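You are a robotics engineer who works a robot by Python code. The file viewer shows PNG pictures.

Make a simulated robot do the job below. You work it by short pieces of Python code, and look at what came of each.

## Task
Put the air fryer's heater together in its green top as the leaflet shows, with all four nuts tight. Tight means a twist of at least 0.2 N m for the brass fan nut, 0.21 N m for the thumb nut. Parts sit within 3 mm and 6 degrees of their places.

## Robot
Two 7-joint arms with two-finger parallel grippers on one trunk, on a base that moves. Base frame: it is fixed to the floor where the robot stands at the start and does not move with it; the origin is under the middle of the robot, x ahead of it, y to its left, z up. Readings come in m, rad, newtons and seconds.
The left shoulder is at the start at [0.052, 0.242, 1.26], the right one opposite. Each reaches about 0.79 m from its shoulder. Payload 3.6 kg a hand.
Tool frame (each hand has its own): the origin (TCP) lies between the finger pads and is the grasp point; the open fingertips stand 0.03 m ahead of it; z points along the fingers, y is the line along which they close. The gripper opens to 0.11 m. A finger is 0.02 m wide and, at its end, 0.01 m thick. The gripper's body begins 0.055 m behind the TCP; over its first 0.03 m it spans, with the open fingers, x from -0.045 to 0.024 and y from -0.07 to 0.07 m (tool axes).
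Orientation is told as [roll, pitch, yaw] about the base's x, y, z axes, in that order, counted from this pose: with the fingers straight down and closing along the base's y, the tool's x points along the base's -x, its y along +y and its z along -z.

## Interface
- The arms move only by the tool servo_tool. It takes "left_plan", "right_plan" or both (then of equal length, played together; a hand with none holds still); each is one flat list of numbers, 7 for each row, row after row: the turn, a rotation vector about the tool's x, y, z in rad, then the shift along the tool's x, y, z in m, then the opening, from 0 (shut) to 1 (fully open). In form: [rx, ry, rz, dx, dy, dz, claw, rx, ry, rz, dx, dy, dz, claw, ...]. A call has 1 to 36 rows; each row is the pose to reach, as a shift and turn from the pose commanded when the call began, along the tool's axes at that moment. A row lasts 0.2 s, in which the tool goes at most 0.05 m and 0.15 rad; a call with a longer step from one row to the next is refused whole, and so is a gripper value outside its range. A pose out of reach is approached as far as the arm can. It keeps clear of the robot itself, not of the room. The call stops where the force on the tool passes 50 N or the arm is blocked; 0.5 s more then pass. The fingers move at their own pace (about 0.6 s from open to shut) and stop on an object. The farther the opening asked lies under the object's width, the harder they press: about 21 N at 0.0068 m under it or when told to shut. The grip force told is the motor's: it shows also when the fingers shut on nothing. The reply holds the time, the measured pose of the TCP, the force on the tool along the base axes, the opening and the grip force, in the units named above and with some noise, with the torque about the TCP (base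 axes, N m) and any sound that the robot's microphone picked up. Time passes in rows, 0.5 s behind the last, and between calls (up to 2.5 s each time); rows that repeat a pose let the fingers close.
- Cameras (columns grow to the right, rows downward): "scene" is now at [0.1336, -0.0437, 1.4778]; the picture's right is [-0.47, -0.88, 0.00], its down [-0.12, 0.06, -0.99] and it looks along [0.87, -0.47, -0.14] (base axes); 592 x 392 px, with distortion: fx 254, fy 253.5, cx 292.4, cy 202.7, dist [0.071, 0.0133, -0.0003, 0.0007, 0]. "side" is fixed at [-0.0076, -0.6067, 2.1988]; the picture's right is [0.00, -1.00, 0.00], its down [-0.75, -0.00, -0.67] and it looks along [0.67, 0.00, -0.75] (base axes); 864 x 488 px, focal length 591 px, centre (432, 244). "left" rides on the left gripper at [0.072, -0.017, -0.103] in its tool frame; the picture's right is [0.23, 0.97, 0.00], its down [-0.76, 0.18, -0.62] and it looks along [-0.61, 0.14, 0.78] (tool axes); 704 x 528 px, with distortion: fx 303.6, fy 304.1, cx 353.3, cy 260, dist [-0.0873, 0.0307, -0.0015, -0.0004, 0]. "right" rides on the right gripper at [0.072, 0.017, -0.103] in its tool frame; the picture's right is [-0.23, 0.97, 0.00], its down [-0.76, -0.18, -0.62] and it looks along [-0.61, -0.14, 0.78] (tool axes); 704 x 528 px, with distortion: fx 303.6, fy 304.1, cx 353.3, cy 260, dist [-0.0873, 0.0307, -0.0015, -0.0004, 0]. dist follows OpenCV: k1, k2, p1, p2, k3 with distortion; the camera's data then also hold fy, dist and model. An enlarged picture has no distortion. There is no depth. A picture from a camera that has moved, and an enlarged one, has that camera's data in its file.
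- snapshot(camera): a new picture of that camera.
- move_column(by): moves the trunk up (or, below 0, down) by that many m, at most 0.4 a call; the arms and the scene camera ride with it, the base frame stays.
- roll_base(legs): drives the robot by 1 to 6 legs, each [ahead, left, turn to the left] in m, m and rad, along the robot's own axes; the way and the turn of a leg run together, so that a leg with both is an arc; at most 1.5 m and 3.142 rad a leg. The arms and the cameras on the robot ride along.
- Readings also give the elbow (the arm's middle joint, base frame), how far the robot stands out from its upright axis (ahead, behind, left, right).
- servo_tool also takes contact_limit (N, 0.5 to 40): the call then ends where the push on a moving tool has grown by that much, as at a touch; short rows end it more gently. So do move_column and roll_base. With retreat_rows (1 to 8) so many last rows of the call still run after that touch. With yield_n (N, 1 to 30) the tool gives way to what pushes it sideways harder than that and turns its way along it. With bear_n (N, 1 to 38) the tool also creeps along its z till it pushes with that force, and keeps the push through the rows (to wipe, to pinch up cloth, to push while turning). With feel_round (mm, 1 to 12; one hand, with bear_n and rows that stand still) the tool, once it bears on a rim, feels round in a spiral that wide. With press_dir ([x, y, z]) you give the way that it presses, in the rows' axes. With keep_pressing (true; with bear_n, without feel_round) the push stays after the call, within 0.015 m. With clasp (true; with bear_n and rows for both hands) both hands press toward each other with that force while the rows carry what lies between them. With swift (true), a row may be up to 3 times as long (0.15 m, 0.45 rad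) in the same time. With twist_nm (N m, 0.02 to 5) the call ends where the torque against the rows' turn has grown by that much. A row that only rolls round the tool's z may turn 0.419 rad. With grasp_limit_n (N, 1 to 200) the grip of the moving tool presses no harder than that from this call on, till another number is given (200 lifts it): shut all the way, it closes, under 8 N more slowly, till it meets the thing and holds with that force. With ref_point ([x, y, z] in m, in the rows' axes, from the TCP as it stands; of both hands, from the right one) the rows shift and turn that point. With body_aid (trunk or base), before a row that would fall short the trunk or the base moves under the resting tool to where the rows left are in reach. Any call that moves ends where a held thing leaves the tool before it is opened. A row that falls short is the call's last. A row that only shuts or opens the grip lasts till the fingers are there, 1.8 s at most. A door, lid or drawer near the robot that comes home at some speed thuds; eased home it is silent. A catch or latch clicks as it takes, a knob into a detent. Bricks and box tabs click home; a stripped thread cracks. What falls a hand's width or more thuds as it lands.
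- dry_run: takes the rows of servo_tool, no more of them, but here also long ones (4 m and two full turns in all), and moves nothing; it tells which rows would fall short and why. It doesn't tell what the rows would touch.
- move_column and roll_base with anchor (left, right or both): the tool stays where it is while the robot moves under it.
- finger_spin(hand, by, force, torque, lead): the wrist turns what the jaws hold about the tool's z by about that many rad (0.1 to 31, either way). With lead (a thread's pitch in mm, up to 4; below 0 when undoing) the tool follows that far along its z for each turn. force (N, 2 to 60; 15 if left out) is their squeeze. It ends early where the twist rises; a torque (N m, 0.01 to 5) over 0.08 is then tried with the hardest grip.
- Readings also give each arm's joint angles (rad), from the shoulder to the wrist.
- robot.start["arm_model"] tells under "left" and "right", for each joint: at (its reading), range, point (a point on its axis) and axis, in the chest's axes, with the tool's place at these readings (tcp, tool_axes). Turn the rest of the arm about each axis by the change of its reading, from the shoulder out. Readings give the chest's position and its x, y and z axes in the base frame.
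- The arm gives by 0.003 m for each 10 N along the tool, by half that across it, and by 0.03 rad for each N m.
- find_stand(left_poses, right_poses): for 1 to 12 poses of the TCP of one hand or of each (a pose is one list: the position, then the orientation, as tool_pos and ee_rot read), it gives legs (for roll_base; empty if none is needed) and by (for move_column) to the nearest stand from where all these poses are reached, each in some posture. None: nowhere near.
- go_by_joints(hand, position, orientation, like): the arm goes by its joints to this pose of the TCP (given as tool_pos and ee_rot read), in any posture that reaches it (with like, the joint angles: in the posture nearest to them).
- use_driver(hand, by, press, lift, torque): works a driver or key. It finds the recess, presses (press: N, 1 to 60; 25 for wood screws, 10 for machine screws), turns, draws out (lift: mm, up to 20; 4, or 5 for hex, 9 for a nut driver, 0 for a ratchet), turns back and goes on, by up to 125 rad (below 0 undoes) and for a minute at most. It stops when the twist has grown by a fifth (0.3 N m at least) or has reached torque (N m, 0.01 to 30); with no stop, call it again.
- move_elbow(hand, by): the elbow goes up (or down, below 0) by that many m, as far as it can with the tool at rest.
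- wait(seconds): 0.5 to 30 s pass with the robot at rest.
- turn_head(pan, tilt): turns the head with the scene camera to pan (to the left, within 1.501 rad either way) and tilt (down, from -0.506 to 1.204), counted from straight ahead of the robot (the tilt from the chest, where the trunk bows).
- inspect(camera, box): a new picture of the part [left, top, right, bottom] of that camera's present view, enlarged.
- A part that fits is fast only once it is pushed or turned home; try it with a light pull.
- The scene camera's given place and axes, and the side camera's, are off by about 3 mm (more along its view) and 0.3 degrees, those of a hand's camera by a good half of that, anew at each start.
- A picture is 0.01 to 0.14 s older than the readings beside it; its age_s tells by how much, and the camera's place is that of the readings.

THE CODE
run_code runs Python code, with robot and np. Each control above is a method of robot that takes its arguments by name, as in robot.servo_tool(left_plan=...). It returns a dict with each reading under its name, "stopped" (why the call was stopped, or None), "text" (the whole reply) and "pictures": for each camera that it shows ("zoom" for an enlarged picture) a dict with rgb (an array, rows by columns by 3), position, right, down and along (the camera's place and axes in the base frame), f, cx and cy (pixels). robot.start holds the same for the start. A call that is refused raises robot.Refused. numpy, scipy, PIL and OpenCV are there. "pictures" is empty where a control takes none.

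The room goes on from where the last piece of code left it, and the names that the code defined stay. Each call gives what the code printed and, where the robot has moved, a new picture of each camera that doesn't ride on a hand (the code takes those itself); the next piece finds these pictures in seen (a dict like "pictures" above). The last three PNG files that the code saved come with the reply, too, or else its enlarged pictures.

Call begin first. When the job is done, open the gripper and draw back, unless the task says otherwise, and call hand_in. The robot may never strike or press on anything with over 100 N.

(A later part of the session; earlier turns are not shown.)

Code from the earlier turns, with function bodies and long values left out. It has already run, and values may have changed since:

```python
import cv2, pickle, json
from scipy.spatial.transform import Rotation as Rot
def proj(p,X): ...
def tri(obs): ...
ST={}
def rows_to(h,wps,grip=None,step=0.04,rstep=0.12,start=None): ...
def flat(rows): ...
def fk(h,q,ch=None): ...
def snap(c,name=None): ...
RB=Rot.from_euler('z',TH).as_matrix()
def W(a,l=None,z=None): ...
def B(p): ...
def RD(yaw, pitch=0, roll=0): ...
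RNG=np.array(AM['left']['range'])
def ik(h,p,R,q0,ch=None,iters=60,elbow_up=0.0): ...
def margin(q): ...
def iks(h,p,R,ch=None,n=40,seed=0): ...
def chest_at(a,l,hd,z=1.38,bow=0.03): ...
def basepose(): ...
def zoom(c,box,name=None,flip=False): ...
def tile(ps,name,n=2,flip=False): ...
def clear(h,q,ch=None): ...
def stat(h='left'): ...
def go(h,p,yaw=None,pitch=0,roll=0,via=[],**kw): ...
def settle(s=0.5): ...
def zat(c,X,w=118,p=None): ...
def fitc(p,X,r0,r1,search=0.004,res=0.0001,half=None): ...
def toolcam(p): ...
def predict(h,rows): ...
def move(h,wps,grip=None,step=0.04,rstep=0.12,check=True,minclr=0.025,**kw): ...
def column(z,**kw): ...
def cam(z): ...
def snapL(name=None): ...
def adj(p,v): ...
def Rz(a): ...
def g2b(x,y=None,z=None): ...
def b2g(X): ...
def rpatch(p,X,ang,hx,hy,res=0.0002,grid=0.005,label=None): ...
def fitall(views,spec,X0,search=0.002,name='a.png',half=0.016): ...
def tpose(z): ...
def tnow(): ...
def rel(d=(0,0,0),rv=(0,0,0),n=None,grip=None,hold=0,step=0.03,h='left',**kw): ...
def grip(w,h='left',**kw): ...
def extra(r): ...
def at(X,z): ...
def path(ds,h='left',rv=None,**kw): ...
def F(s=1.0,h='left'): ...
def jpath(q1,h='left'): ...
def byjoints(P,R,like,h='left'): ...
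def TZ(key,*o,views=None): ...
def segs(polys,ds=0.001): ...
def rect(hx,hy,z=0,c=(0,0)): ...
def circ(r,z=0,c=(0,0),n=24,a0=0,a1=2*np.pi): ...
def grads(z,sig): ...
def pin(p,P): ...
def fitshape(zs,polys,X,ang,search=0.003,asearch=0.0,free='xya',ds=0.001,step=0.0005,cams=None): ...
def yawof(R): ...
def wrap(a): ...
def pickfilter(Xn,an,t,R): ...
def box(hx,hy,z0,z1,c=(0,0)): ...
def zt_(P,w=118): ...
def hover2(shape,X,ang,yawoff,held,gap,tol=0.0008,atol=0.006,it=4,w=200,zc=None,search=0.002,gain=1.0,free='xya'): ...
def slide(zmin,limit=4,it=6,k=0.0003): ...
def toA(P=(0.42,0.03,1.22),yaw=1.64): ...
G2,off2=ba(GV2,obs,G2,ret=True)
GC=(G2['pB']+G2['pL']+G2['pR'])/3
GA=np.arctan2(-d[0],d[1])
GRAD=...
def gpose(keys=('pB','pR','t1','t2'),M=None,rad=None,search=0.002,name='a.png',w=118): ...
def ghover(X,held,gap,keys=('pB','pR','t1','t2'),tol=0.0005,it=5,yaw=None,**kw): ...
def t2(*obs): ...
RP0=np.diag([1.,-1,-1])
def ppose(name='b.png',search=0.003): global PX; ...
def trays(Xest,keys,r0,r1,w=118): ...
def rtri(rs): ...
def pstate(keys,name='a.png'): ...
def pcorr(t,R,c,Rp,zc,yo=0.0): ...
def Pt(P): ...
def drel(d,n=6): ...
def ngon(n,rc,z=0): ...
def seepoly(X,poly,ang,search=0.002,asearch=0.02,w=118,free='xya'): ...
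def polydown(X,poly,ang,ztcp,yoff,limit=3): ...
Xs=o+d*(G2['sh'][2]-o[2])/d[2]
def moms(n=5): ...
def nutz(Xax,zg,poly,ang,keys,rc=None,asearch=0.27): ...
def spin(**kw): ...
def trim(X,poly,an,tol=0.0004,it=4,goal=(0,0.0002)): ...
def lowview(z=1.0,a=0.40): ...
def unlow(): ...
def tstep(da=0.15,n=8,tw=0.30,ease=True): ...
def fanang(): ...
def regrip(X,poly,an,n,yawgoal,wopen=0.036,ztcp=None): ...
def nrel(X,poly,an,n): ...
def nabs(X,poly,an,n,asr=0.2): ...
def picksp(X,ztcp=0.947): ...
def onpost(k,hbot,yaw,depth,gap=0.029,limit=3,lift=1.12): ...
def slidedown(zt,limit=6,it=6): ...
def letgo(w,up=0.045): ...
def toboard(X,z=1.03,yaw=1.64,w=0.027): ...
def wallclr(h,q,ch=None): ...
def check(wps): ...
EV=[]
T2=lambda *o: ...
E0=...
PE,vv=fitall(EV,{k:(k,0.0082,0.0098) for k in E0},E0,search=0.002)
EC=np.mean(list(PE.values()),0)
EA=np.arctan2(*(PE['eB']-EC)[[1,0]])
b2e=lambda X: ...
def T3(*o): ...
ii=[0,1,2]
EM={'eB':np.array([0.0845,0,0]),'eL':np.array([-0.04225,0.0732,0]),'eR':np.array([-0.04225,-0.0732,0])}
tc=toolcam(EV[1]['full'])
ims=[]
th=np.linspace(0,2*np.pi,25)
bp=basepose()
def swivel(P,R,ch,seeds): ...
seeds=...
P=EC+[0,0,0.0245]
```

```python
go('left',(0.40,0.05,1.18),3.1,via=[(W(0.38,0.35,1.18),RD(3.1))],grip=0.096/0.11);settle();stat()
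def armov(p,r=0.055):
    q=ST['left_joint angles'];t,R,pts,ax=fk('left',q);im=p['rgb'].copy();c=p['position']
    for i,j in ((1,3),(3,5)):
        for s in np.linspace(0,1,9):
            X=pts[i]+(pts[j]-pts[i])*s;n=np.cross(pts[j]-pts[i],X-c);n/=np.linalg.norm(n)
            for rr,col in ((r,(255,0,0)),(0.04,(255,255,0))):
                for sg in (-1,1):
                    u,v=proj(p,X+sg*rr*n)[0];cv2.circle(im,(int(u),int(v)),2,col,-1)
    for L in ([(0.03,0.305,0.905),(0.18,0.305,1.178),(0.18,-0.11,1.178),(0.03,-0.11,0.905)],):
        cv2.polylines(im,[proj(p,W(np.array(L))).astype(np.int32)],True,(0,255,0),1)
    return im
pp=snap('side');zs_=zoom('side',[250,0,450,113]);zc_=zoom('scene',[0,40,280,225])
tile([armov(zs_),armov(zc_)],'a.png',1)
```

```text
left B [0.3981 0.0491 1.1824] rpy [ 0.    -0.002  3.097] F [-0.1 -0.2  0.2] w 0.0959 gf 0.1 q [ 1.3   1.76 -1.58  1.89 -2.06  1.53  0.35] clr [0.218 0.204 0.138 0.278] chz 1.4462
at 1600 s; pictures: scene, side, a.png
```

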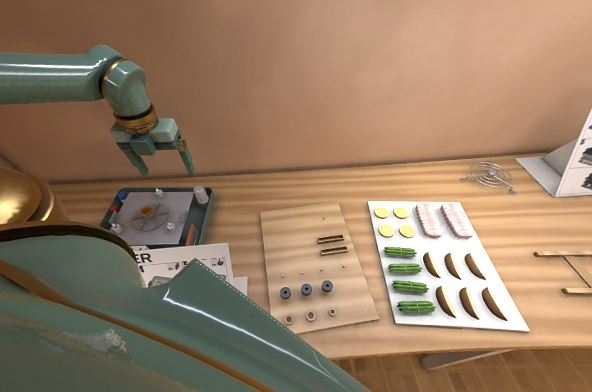

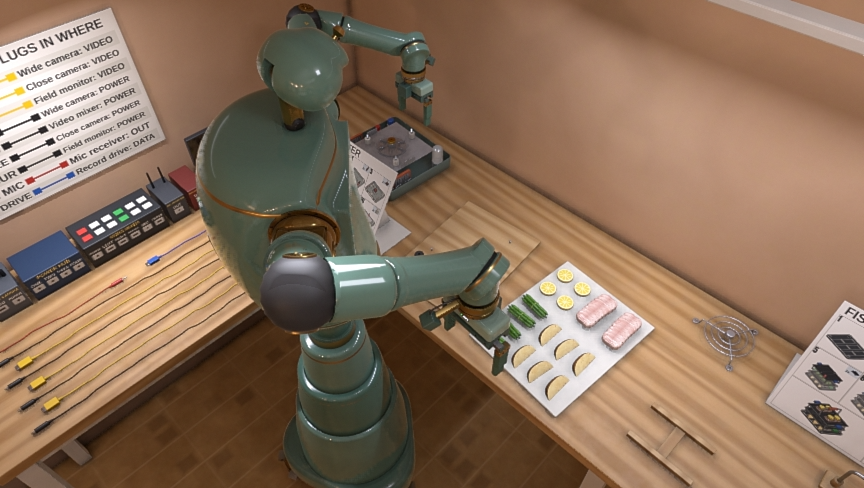

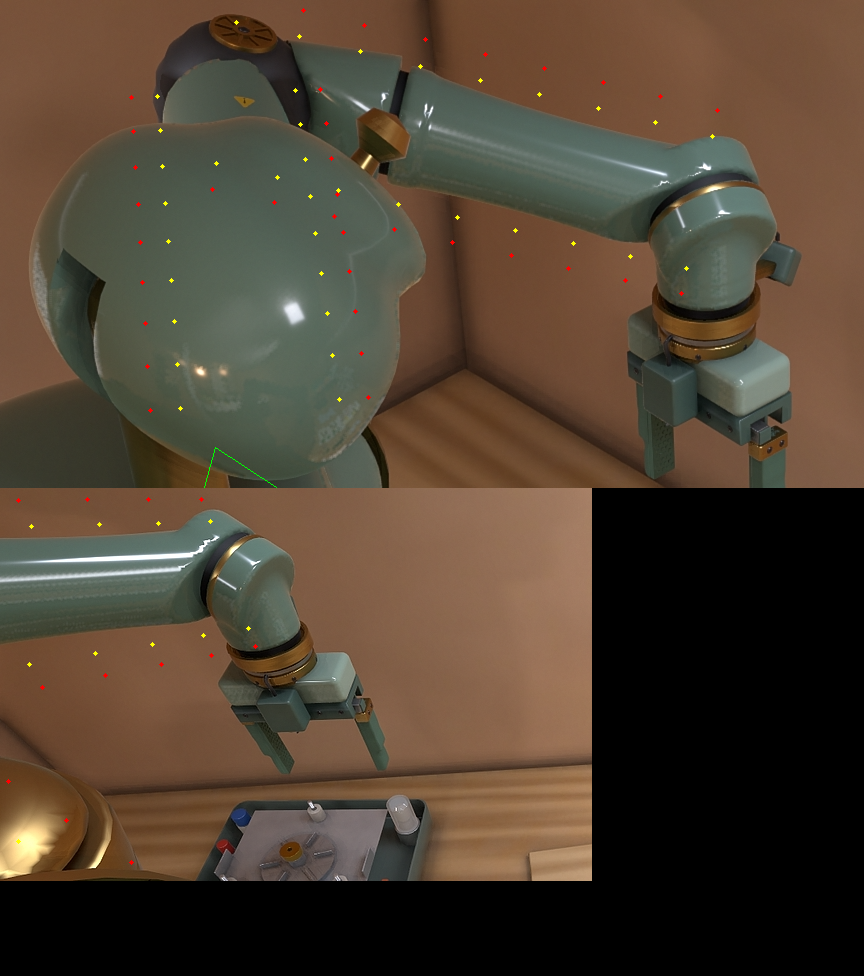

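```python
column(1.38,anchor='left');stat()
BE,PHI=0.15,0.07;YE=EA+np.pi+PHI
RE=RB.T@RD(YE,BE);ringc=EC+[0,0,0.003];tg=ringc-RE@np.array([0,0,0.0215]);print(RE[:,2],tg)
go('left',tg+[0,0,0.12],YE,BE,via=[(W(0.38,0.33,1.17),RD(YE)),(W(tg+[0.02,0,0.2]),RD(YE,BE))],grip=0.094/0.11,minclr=0.02);settle();stat()
rows=rows_to('left',[(W(tg),RD(YE,BE))],None,0.02,0.12);print(robot.dry_run(left_plan=flat(rows))['text'][:200],predict('left',rows))
print(wallclr('left',ST['left_joint angles'])[0]);tile([snapL()],'a.png',1)
```

```text
left B [0.3979 0.0488 1.1813] rpy [ 0.    -0.002  3.099] F [-0.7  0.  -0.9] w 0.0959 gf 0.1 q [ 1.37  1.82 -1.41  1.94 -2.1   1.8   0.22] clr [0.159 0.159 0.137 0.278] chz 1.3798
[ 0.1492  0.0082 -0.9888] [0.2482 0.4519 0.9549]
left B [0.2486 0.4513 1.0729] rpy [ 0.001  0.152 -3.088] F [0.  0.  0.3] w 0.0944 gf 0.0 q [ 1.69  2.42 -1.94  1.18 -1.82  1.33 -0.88] clr [0.193 0.092 0.076 0.162] chz 1.3791
every row is in reach (array([0.1159, 0.0252, 0.0722, 0.157 ]), array([ 2.0643,  2.3584, -2.2342,  0.8662, -1.8399,  1.1732, -0.9885]))
[0.0529 0.2791]
at 1606 s; pictures: scene, side, a.png
```

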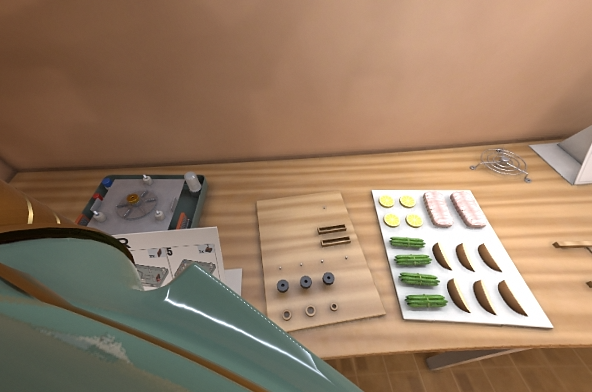

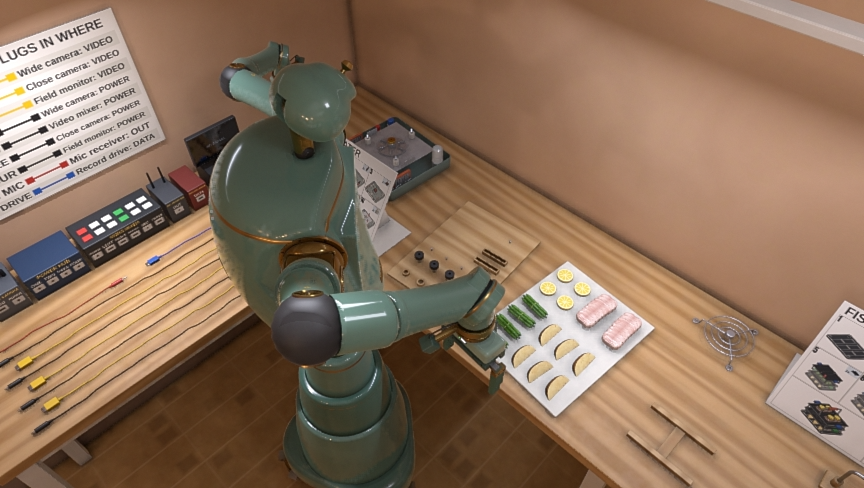

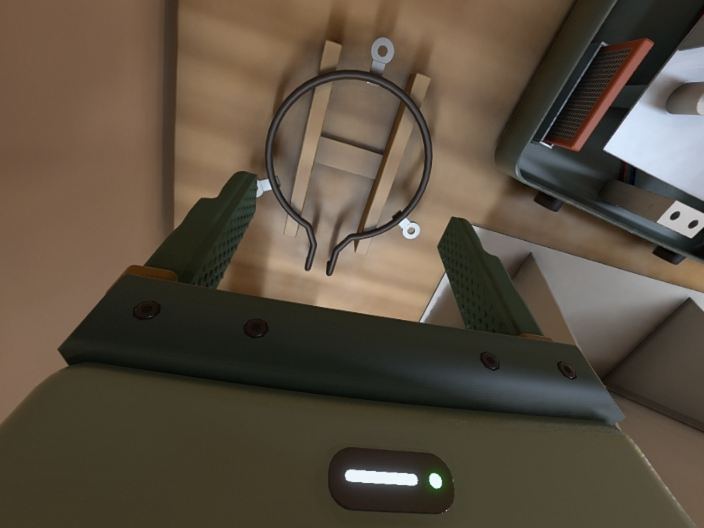

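```python
ERAD={k:(0.008,0.0086) for k in EM}
for h_ in (0.05,0.018,0.0):
    t,R=gpose(('eB','eR'),M=PE,rad=ERAD,search=0.003)
    d=tg+[0,0,h_]-t;rv=Rot.from_matrix(RE@R.T).as_rotvec();rv=rv if np.linalg.norm(rv)>0.005 else rv*0
    drel(d);r=rel(d,rv=rv,n=max(3,int(abs(d[2])/0.008)),contact_limit=3);stat()
    assert not r['stopped'] and clear('left',ST['left_joint angles'])[1]>0.005
t,R=gpose(('eB','eR'),M=PE,rad=ERAD,search=0.003);print('ring centre in tool',R.T@(ringc-t)*1000,F())
pE0=snapL();tile([pE0,zat('side',(0.18,0.305,1.17),200)],'b.png',2)
```

```text
gpose res [ 0.  -0.2 -0.   0.3] dx [ 0.08  0.35  0.88 -0.07  0.02 -0.88]
left B [0.2478 0.4508 1.0046] rpy [ 0.001  0.152 -3.088] F [ 0.1 -0.6  0.5] w 0.0944 gf 0.1 q [ 1.88  2.39 -2.1   1.04 -1.84  1.23 -0.91] clr [0.152 0.049 0.071 0.161] chz 1.3764
gpose res [ 0.1 -0.1 -0.1  0.1] dx [ 0.42  0.42  0.43 -0.03 -0.02 -1.4 ]
left B [0.2473 0.4503 0.9712] rpy [ 0.001  0.152 -3.088] F [0.3 0.1 0.7] w 0.0944 gf 0.0 q [ 1.99  2.37 -2.19  0.95 -1.83  1.18 -0.95] clr [0.131 0.034 0.072 0.156] chz 1.3764
gpose res [ 0.1 -0.1 -0.1  0.2] dx [ 0.59  0.99  1.04 -0.06 -0.01 -1.51]
left B [0.2464 0.4506 0.954 ] rpy [ 0.001  0.152 -3.088] F [ 0.5 -0.7 -0.2] w 0.0944 gf 0.0 q [ 2.05  2.37 -2.24  0.89 -1.83  1.16 -0.97] clr [0.119 0.026 0.069 0.153] chz 1.3764
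gpose res [ 0.  -0.1 -0.1  0.1] dx [ 0.59  0.24  1.11 -0.07 -0.01 -1.2 ]
ring centre in tool [ 0.4492 -0.7719 22.2288] [ 0.099  -0.0023 -0.02  ]
at 1616 s; pictures: scene, side, a.png, b.png
```

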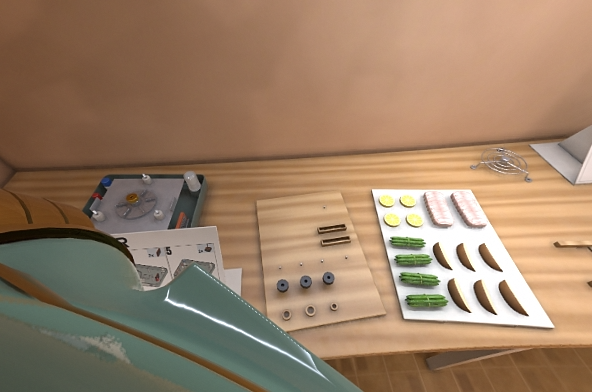

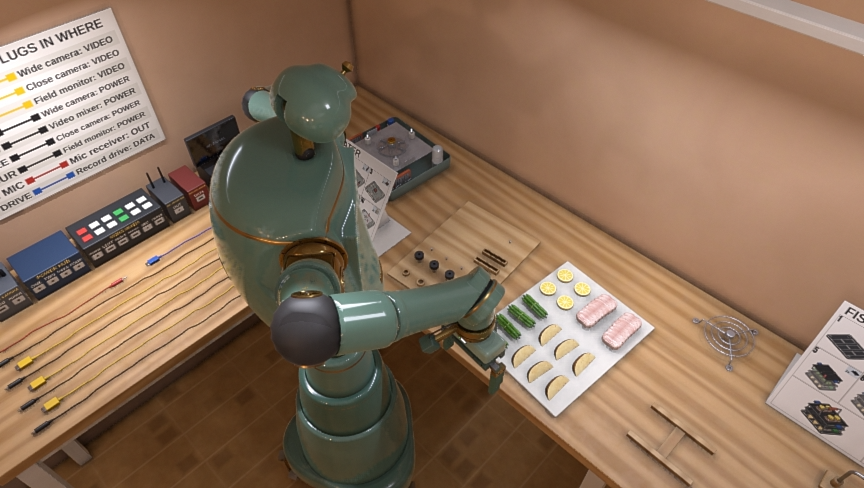

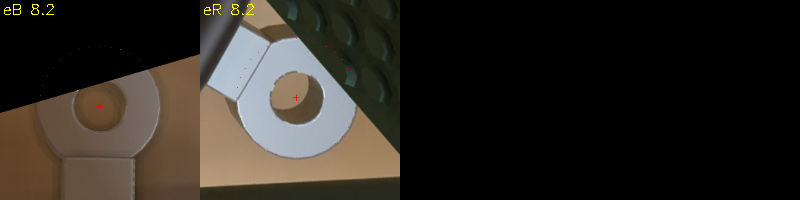

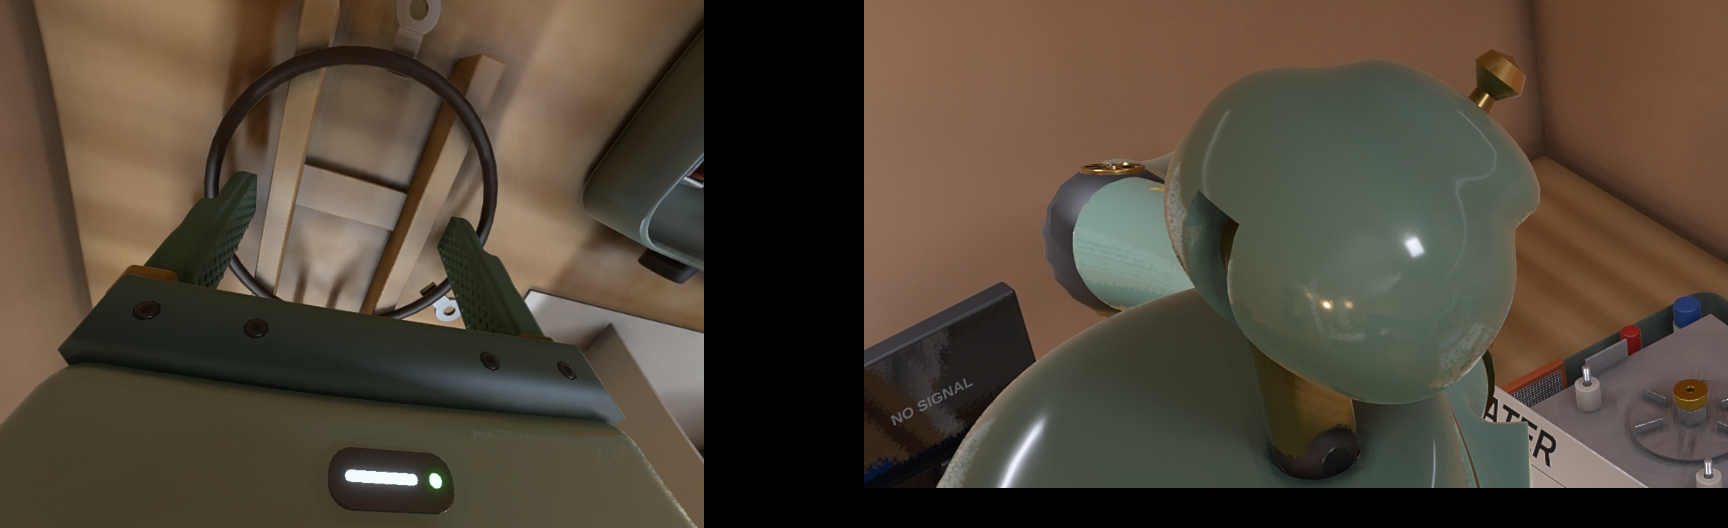

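```python
m0=moms(3);f0=F()
for w in (0.100,0.105,0.11):
    r=grip(w);r=settle(0.5);print(w,r['left_grip_width'],r['left_grip_force'],(np.array(r['left_mean force'])@RB).round(1))
t,R=gpose(('eB','eR'),M=PE,rad=ERAD,search=0.003);print('ring centre in tool',R.T@(ringc-t)*1000)
tile([snapL(),zt_((0,-0.06,0.022),140),zt_((0,0.06,0.022),140)],'b.png',2)
```

```text
0.1 0.1001 0.2 [-0.5  0.5  0.3]
0.105 0.1023 0.1 [-0.4  0.3 -1.2]
0.11 0.1038 0.1 [ 0.3 -0.   0.9]
gpose res [-0.1 -0.   0.2  0.1] dx [ 0.12  1.01  1.04 -0.13  0.11  3.23]
ring centre in tool [ 0.6421  0.3125 21.9954]
at 1628 s; pictures: scene, side, a.png, b.png
```

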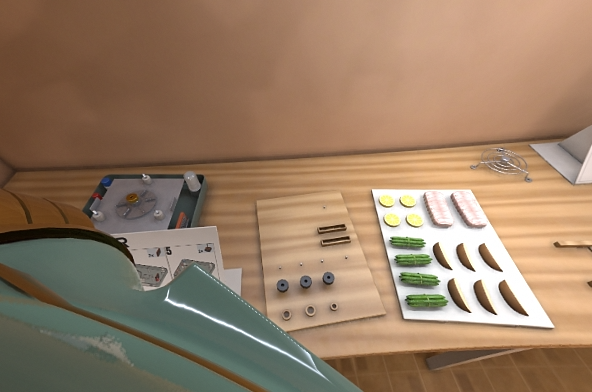

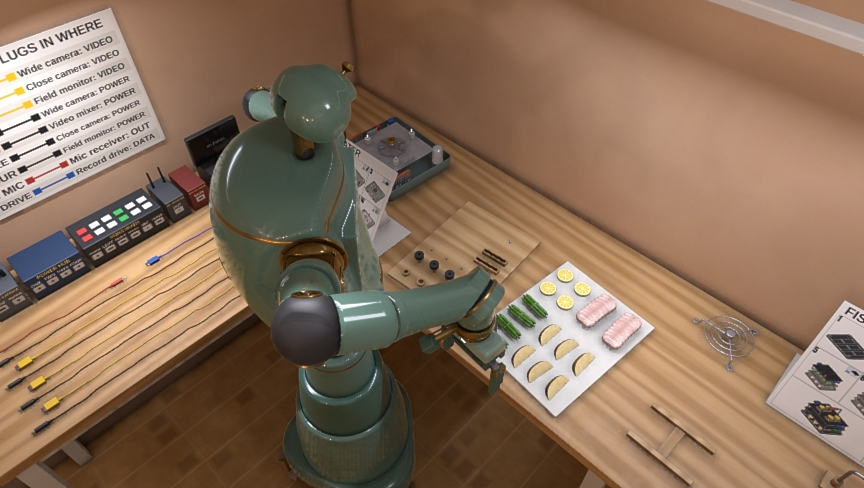

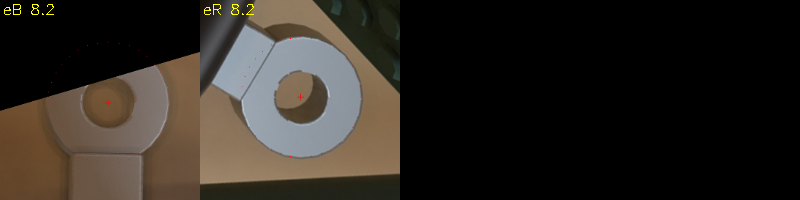

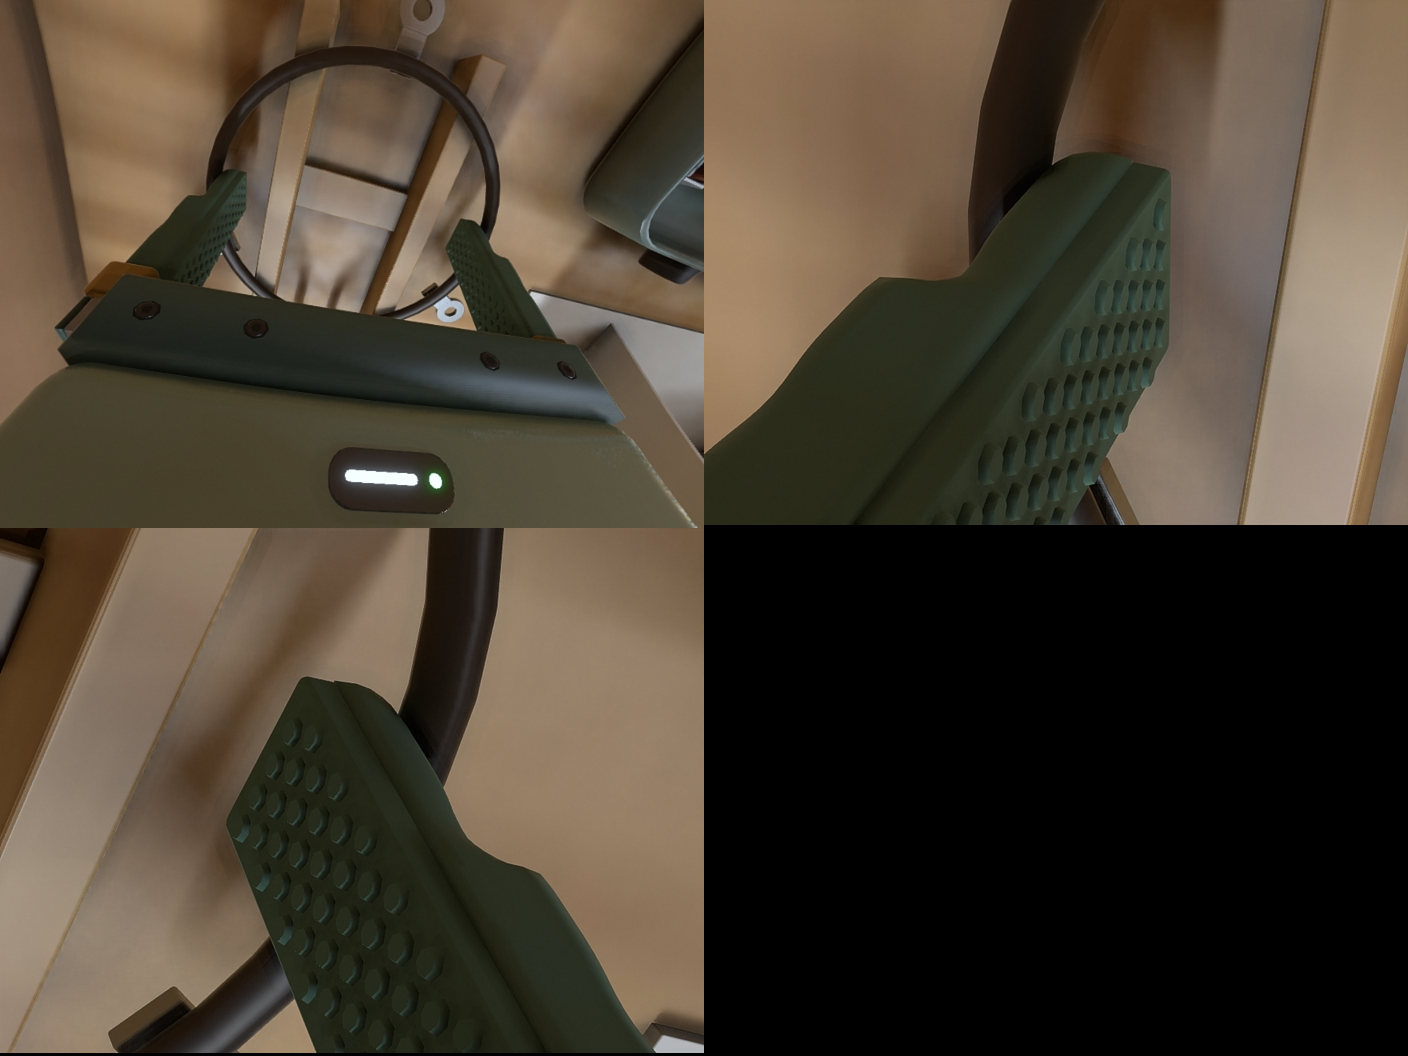

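```python
Ts=[gpose(('eB','eR'),M=PE,rad=ERAD,search=0.003,name=None) for i in range(3)]
EO=np.mean([R.T@(EC-t) for t,R in Ts],0);ERT=Rot.from_matrix(np.array([R.T@Rz(EA) for t,R in Ts])).mean().as_matrix();print(EO,Rot.from_matrix(ERT@RP0).as_rotvec())
def epix(name='a.png'):
    out={};vis=[]
    for k in ('eB','eR'):
        P=EO+ERT@EM[k];z=zt_(P);t,R=tpose(z);c,r,v=fitc(cam(z),t+R@P,0.008,0.0086,0.003);out[k]=(ERT.T@(R.T@(c-t)-P)*1000).round(2);vis.append(v)
    tile(vis,name,2);return out
print(epix());f0=F(2)
r=rel((0,0,0.008),n=6,contact_limit=5);print(extra(r)[1:],F(2)-f0,moms(3)-m0,epix());stat()
settle(3);print(epix());tile([snapL()],'b.png',1)
```

```text
gpose res [-0.1 -0.   0.2  0.1] dx [ 0.13  1.01  1.03 -0.13  0.11  3.25]
gpose res [-0.1 -0.   0.2  0.1] dx [ 0.13  1.    1.03 -0.13  0.11  3.29]
gpose res [-0.1 -0.   0.2  0.1] dx [ 0.13  1.    1.04 -0.13  0.11  3.28]
[0.0002 0.0003 0.0249] [-0.0058 -0.1519  0.0722]
{'eB': array([-0.13, -0.  ,  0.  ]), 'eR': array([ 0.11,  0.23, -0.  ])}
[] [-0.1269  0.0171 -2.26  ] [-0.0141  0.0003 -0.0233] {'eB': array([-0.08, -0.02,  0.  ]), 'eR': array([ 0.22,  0.37, -0.  ])}
left B [0.247  0.4526 0.9631] rpy [ 0.001  0.152 -3.088] F [ 0.4  0.3 -1.4] w 0.1038 gf 0.0 q [ 2.02  2.37 -2.22  0.92 -1.82  1.17 -0.96] clr [0.124 0.029 0.071 0.155] chz 1.3764
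{'eB': array([-0.03, -0.05, -0.  ]), 'eR': array([ 0.31,  0.45, -0.  ])}
at 1647 s; pictures: scene, side, a.png, b.png
```

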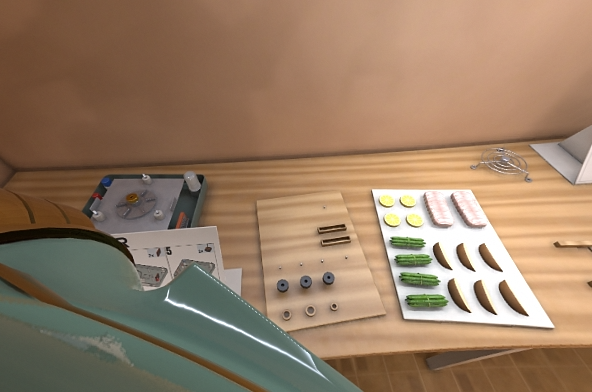

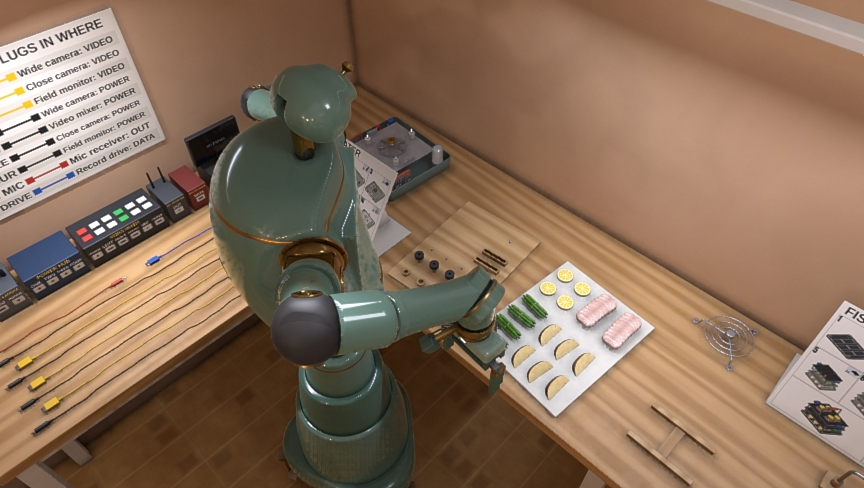

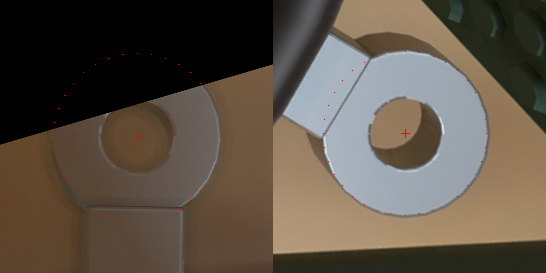

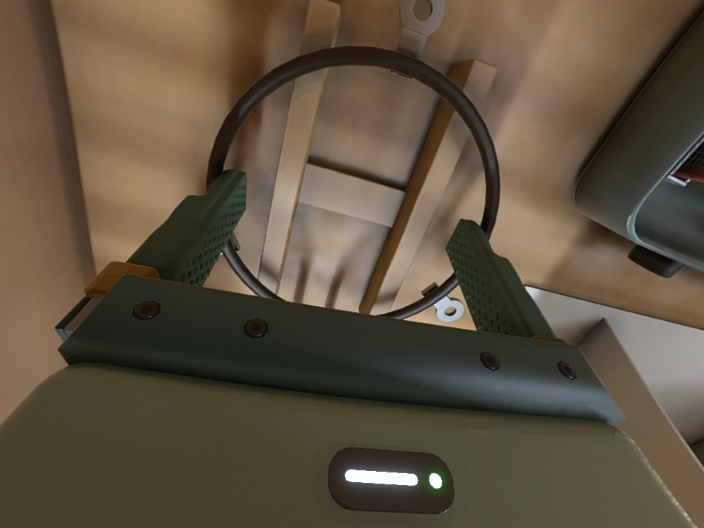

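```python
G2['nut']=at(Xs,0.9998);GRAD['nut']=(0.0128,0.0133)
RG=Rz(GA)@ERT.T   # tool orientation (bench) that lays the element along the green axes
def etarget(ztop): return at(GC,ztop)-RG@EO
t=tnow()[0]
move('left',[(W(t+[0,0,0.07]),None),(W(0.27,0.445,1.10),None),(W(0.37,0.40,1.10),RB@RG),(W(etarget(1.075)),RB@RG),(W(etarget(1.04)),RB@RG)],step=0.025,minclr=0.02)
def estate(keys,name='a.png'):
    t,R=gpose(keys,name=name,search=0.0025);c=t+R@EO;Re=R@ERT
    print({k:((c+Re@EM['e'+k[1]]-G2[k])*1000).round(1) for k in ('pB','pL','pR')});return t,R,c,Re
def ecorr(t,R,c,Re,zc):
    Q=Rz(GA)@Re.T;return at(GC,zc)-Q@(c-t)-t,Rot.from_matrix(Q).as_rotvec()
t,R,c,Re=estate(('nut','red'));print(epix('c.png'));stat()
tile([snapL()],'b.png',1)
```

```text
gpose res [ 0.2  0.  -0.2  0. ] dx [ 0.41 -0.13  1.36  0.24 -0.07  0.72]
{'pB': array([-0.4, -0.1, 37.2]), 'pL': array([-0.3, -1.2, 37.1]), 'pR': array([ 0.6, -0.6, 37.2])}
{'eB': array([ 0.13, -0.16, -0.  ]), 'eR': array([0.44, 0.59, 0.  ])}
left B [0.3992 0.168  1.0619] rpy [0.002 0.151 3.136] F [ 0.6 -0.2 -1.7] w 0.1038 gf 0.1 q [ 1.68  2.02 -2.01  1.78 -2.12  1.27  0.16] clr [0.129 0.084 0.121 0.244] chz 1.3765
at 1656 s; pictures: scene, side, a.png, c.png, b.png
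```

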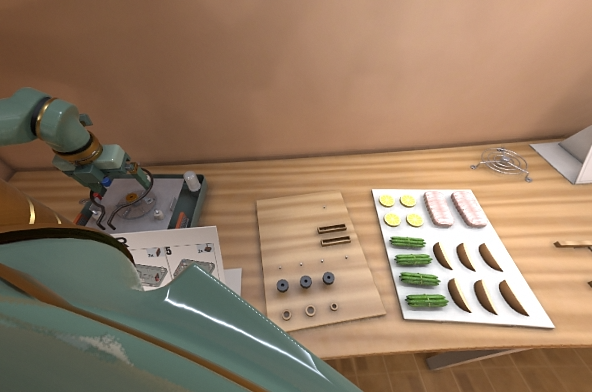

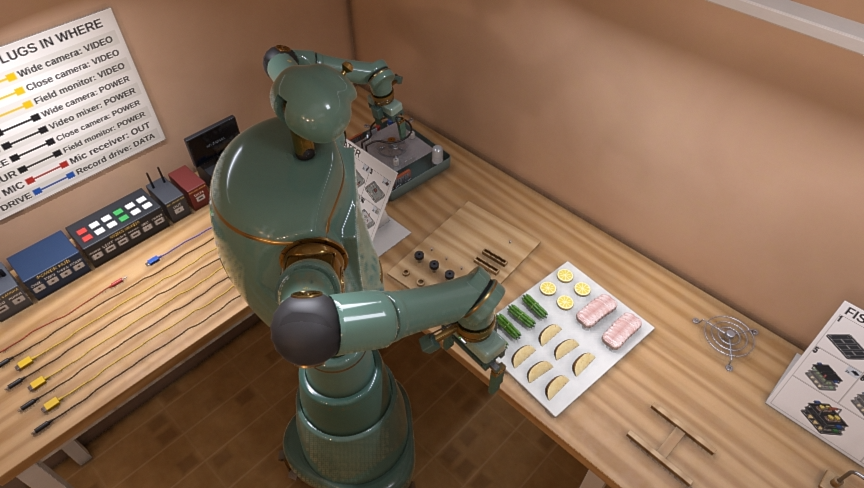

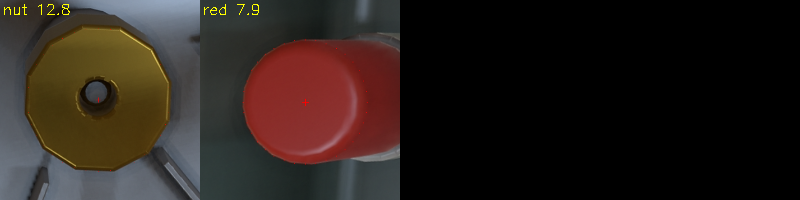

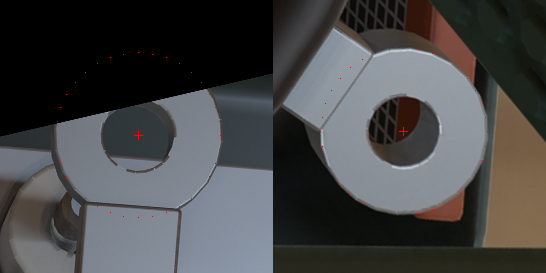

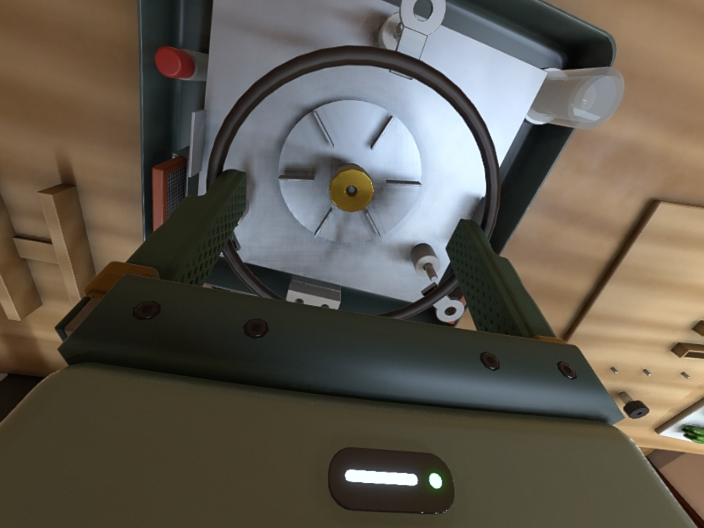

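```python
d,rv=ecorr(t,R,c,Re,1.0085);drel(d+[0,0,-0.025]);print(d,rv)
rel(d,rv=rv,n=5,contact_limit=3)
t,R,c,Re=estate(('nut','red','pB'));print(epix('c.png'))
tile([zt_(EO+ERT@EM['eB']),zt_(EO+ERT@EM['eR']),zat('side',g2b(-0.04,0,1.0),110)['rgb'][:,80:784],zat('scene',g2b(-0.04,0,1.0),100)],'b.png',2)
```

```text
[ 0.      0.0006 -0.03  ] [ 0.0016 -0.0002 -0.0058]
gpose res [ 4.9  1.1  0.1 -0.9 -2.  -0.1] dx [ 0.09  1.17  0.4  -0.01 -0.04  0.35]
{'pB': array([0.1, 0.3, 6.6]), 'pL': array([1.1, 0.3, 6.9]), 'pR': array([0.5, 1.1, 6.8])}
{'eB': array([ 0.12, -0.21,  0.  ]), 'eR': array([0.55, 0.7 , 0.  ])}
at 1663 s; pictures: scene, side, a.png, c.png, b.png
```

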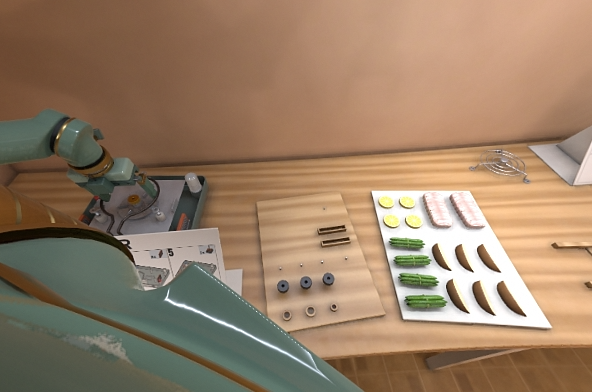

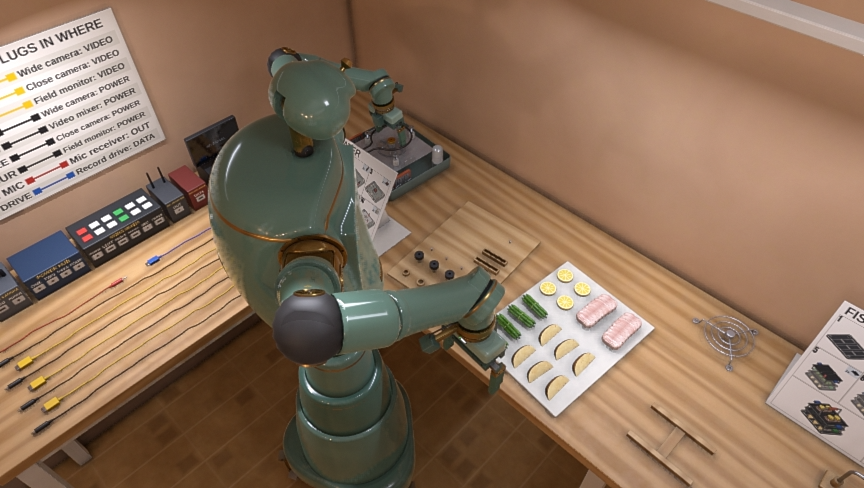

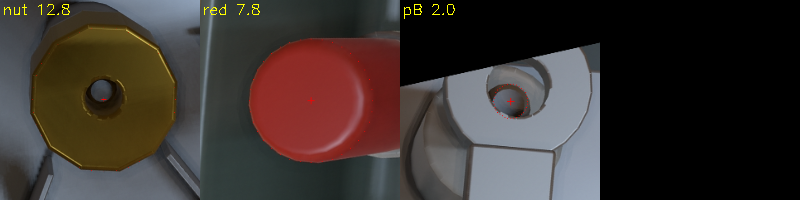

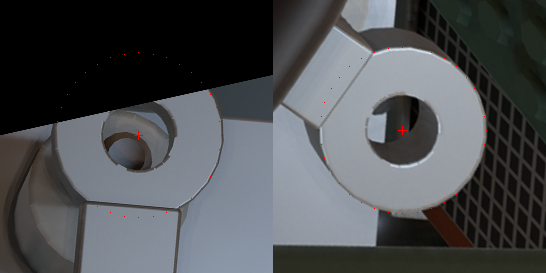

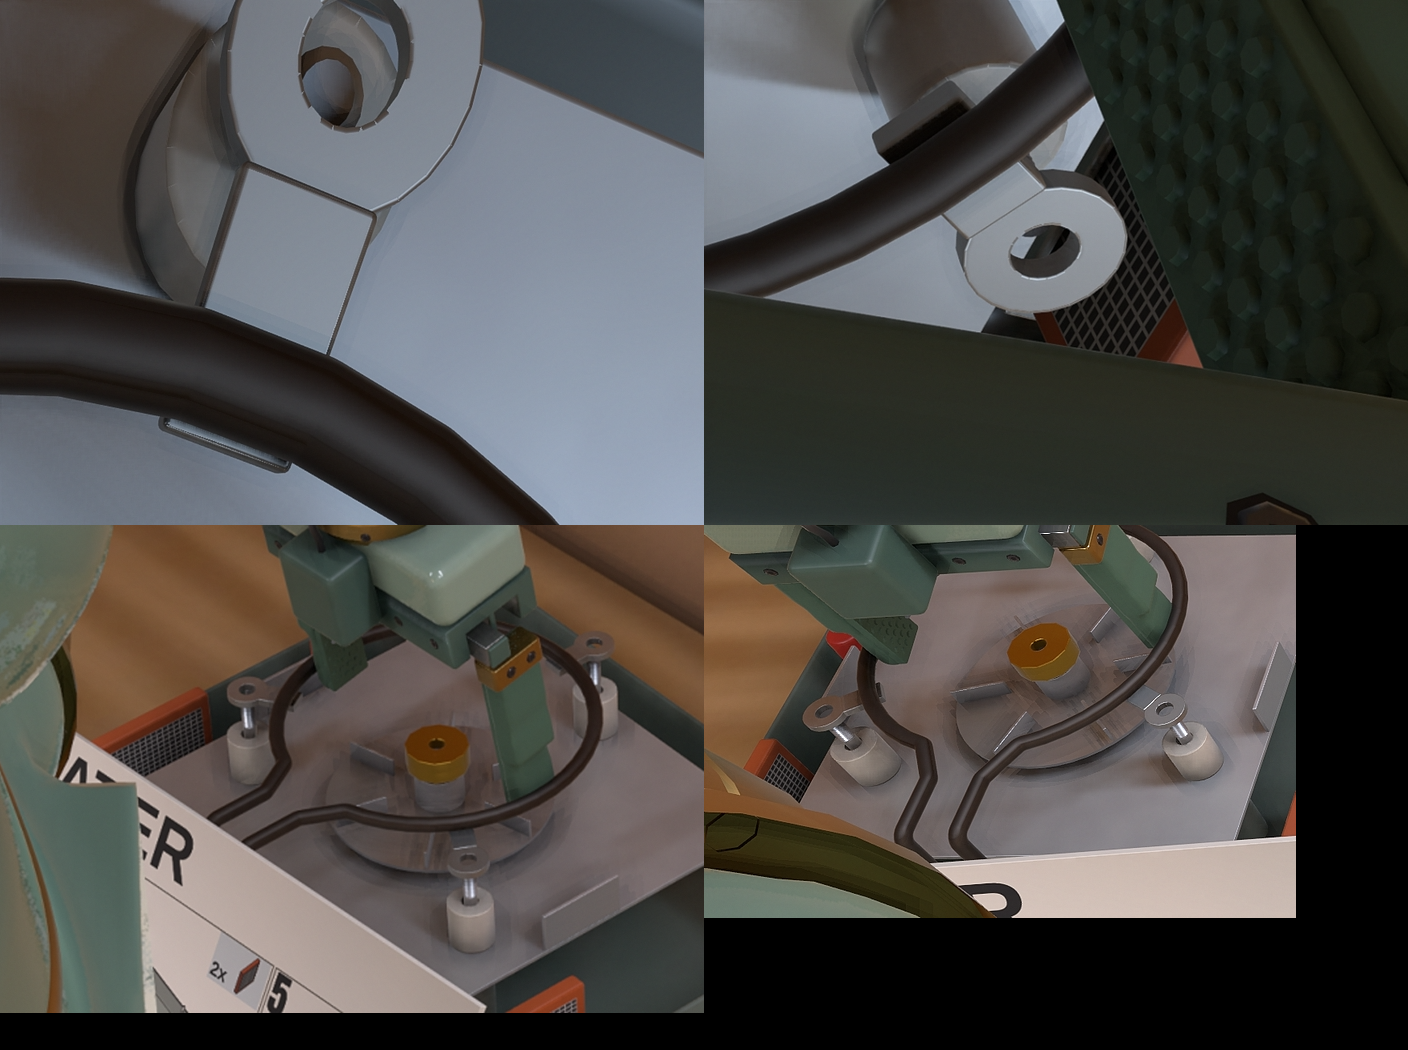

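```python
path([(-0.0004,-0.0005,0.002),(-0.0004,-0.0005,-0.0015)],rv=(0,0,0.003))
t,R,c,Re=estate(('nut','red','pB'),None)
e=np.array([c+Re@EM['e'+k[1]]-G2[k] for k in ('pB','pL','pR')])
if np.linalg.norm(e[:,:2],axis=1).max()<0.0012:
    dm=-e.mean(0)*0.6
    r=rel((dm[0],dm[1],-0.009),n=9,contact_limit=3);print(extra(r)[1:],F(0.6),tnow()[0])
    t,R,c,Re=estate(('nut','red'),None)
print(epix('c.png'))
tile([zt_(EO+ERT@EM['eB']),zt_(EO+ERT@EM['eR']),zat('side',g2b(-0.04,0,1.0),110)['rgb'][:,80:784],zat('scene',g2b(-0.04,0,1.0),100)],'b.png',2)
```

```text
gpose res [ 9.4 -0.3 -0.4 -0.5 -0.6  0.7] dx [ 0.08  1.53 -1.05  1.27 -0.13 -3.48]
{'pB': array([ 0.2, -0.5,  5.6]), 'pL': array([ 1.4, -0.1,  6. ]), 'pR': array([0.4, 0.7, 5.7])}
{'eB': array([ 0.32, -0.26,  0.  ]), 'eR': array([0.66, 0.82, 0.  ])}
at 1669 s; pictures: scene, side, c.png, b.png
```

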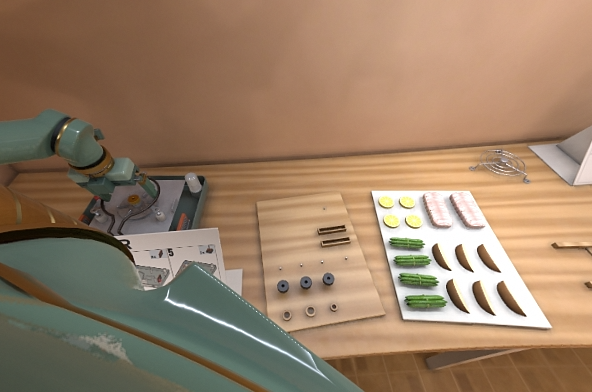

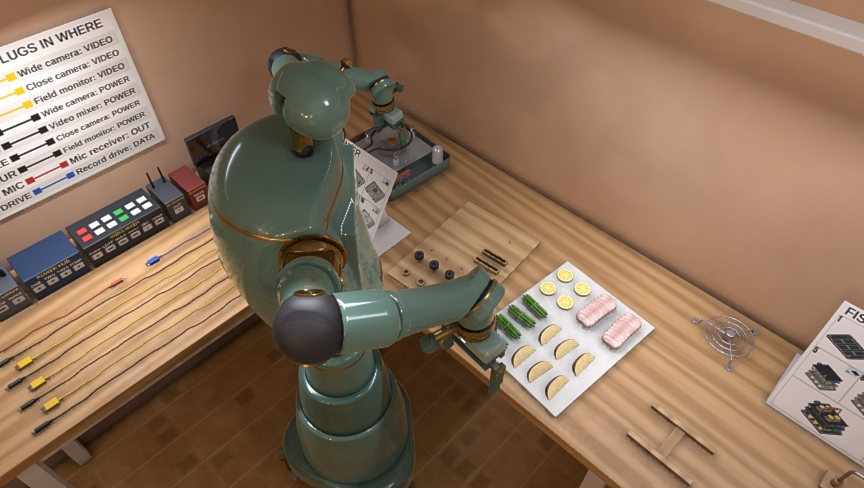

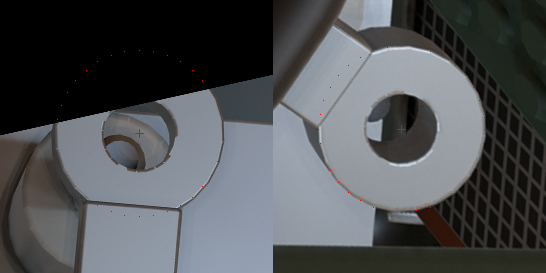

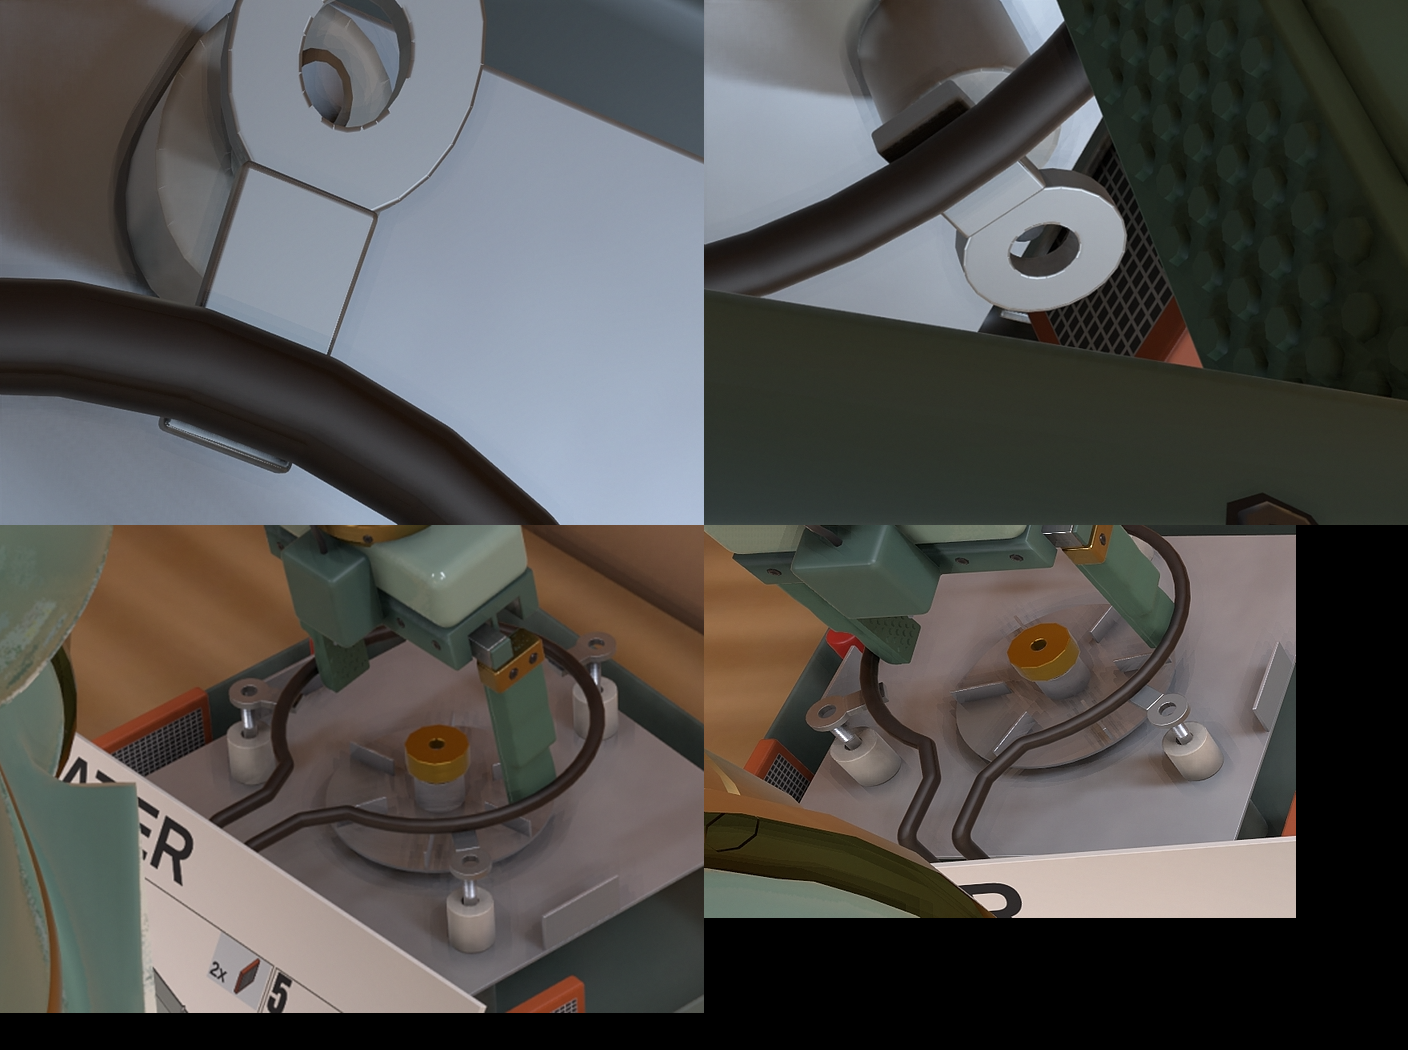

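```python
for i in range(4):
    t,R,c,Re=estate(('nut','red'),None)
    e=np.array([c+Re@EM['e'+k[1]]-G2[k] for k in ('pB','pL','pR')]);ok=np.linalg.norm(e[:,:2],axis=1).max()<0.001
    if ok: break
    d,rv=ecorr(t,R,c,Re,1.0075);rv=rv*[0,0,0.7] if abs(rv[2])>0.004 else rv*0;print(d,rv)
    path([(d[0]*0.8,d[1]*0.8,0.003),(d[0]*0.8,d[1]*0.8,0)],rv=rv)
if ok:
    dm=-e.mean(0)*0.6
    r=rel((dm[0],dm[1],-0.009),n=9,contact_limit=3);print(extra(r)[1:],F(0.6),tnow()[0])
    t,R,c,Re=estate(('nut','red'),None)
print(epix('c.png'))
tile([zt_(EO+ERT@EM['eB']),zt_(EO+ERT@EM['eR']),zat('side',g2b(-0.04,0,1.0),110)['rgb'][:,80:784],zat('scene',g2b(-0.04,0,1.0),100)],'b.png',2)
```

```text
gpose res [ 0.  0. -0. -0.] dx [ 0.61  0.8   0.2   0.06 -0.03 -0.04]
{'pB': array([ 0.7, -0.9,  6.9]), 'pL': array([ 1.6, -0.9,  7.1]), 'pR': array([ 1.2, -0.2,  7.1])}
[-0.0012  0.0007 -0.0008] [ 0. -0.  0.]
gpose res [ 0.2 -0.  -0.1  0.1] dx [ 0.17 -0.43  0.67  0.23 -0.03  1.88]
{'pB': array([-1., -0.,  7.]), 'pL': array([-0.1, -0.1,  7.3]), 'pR': array([-0.6,  0.7,  7.3])}
[ 0.0005 -0.0002 -0.001 ] [ 0. -0.  0.]
gpose res [ 0.2 -0.1 -0.2  0.1] dx [ 0.2  -0.57  0.81  0.26 -0.03  2.23]
{'pB': array([-0.4, -0. ,  6.9]), 'pL': array([ 0.5, -0.1,  7.3]), 'pR': array([0.1, 0.6, 7.2])}
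[] [-1.4082  0.2734 -1.62  ] [0.4008 0.1683 1.0231]
gpose res [ 0.1 -0.  -0.1  0. ] dx [ 0.28 -0.17  0.95  0.23 -0.05  1.07]
{'pB': array([-0.3, -0.4, -2.2]), 'pL': array([ 0.5, -0.5, -1.7]), 'pR': array([ 0.2,  0.3, -1.8])}
{'eB': array([ 0.41, -0.34,  0.  ]), 'eR': array([0.88, 1.04, 0.  ])}
at 1682 s; pictures: scene, side, c.png, b.png
```

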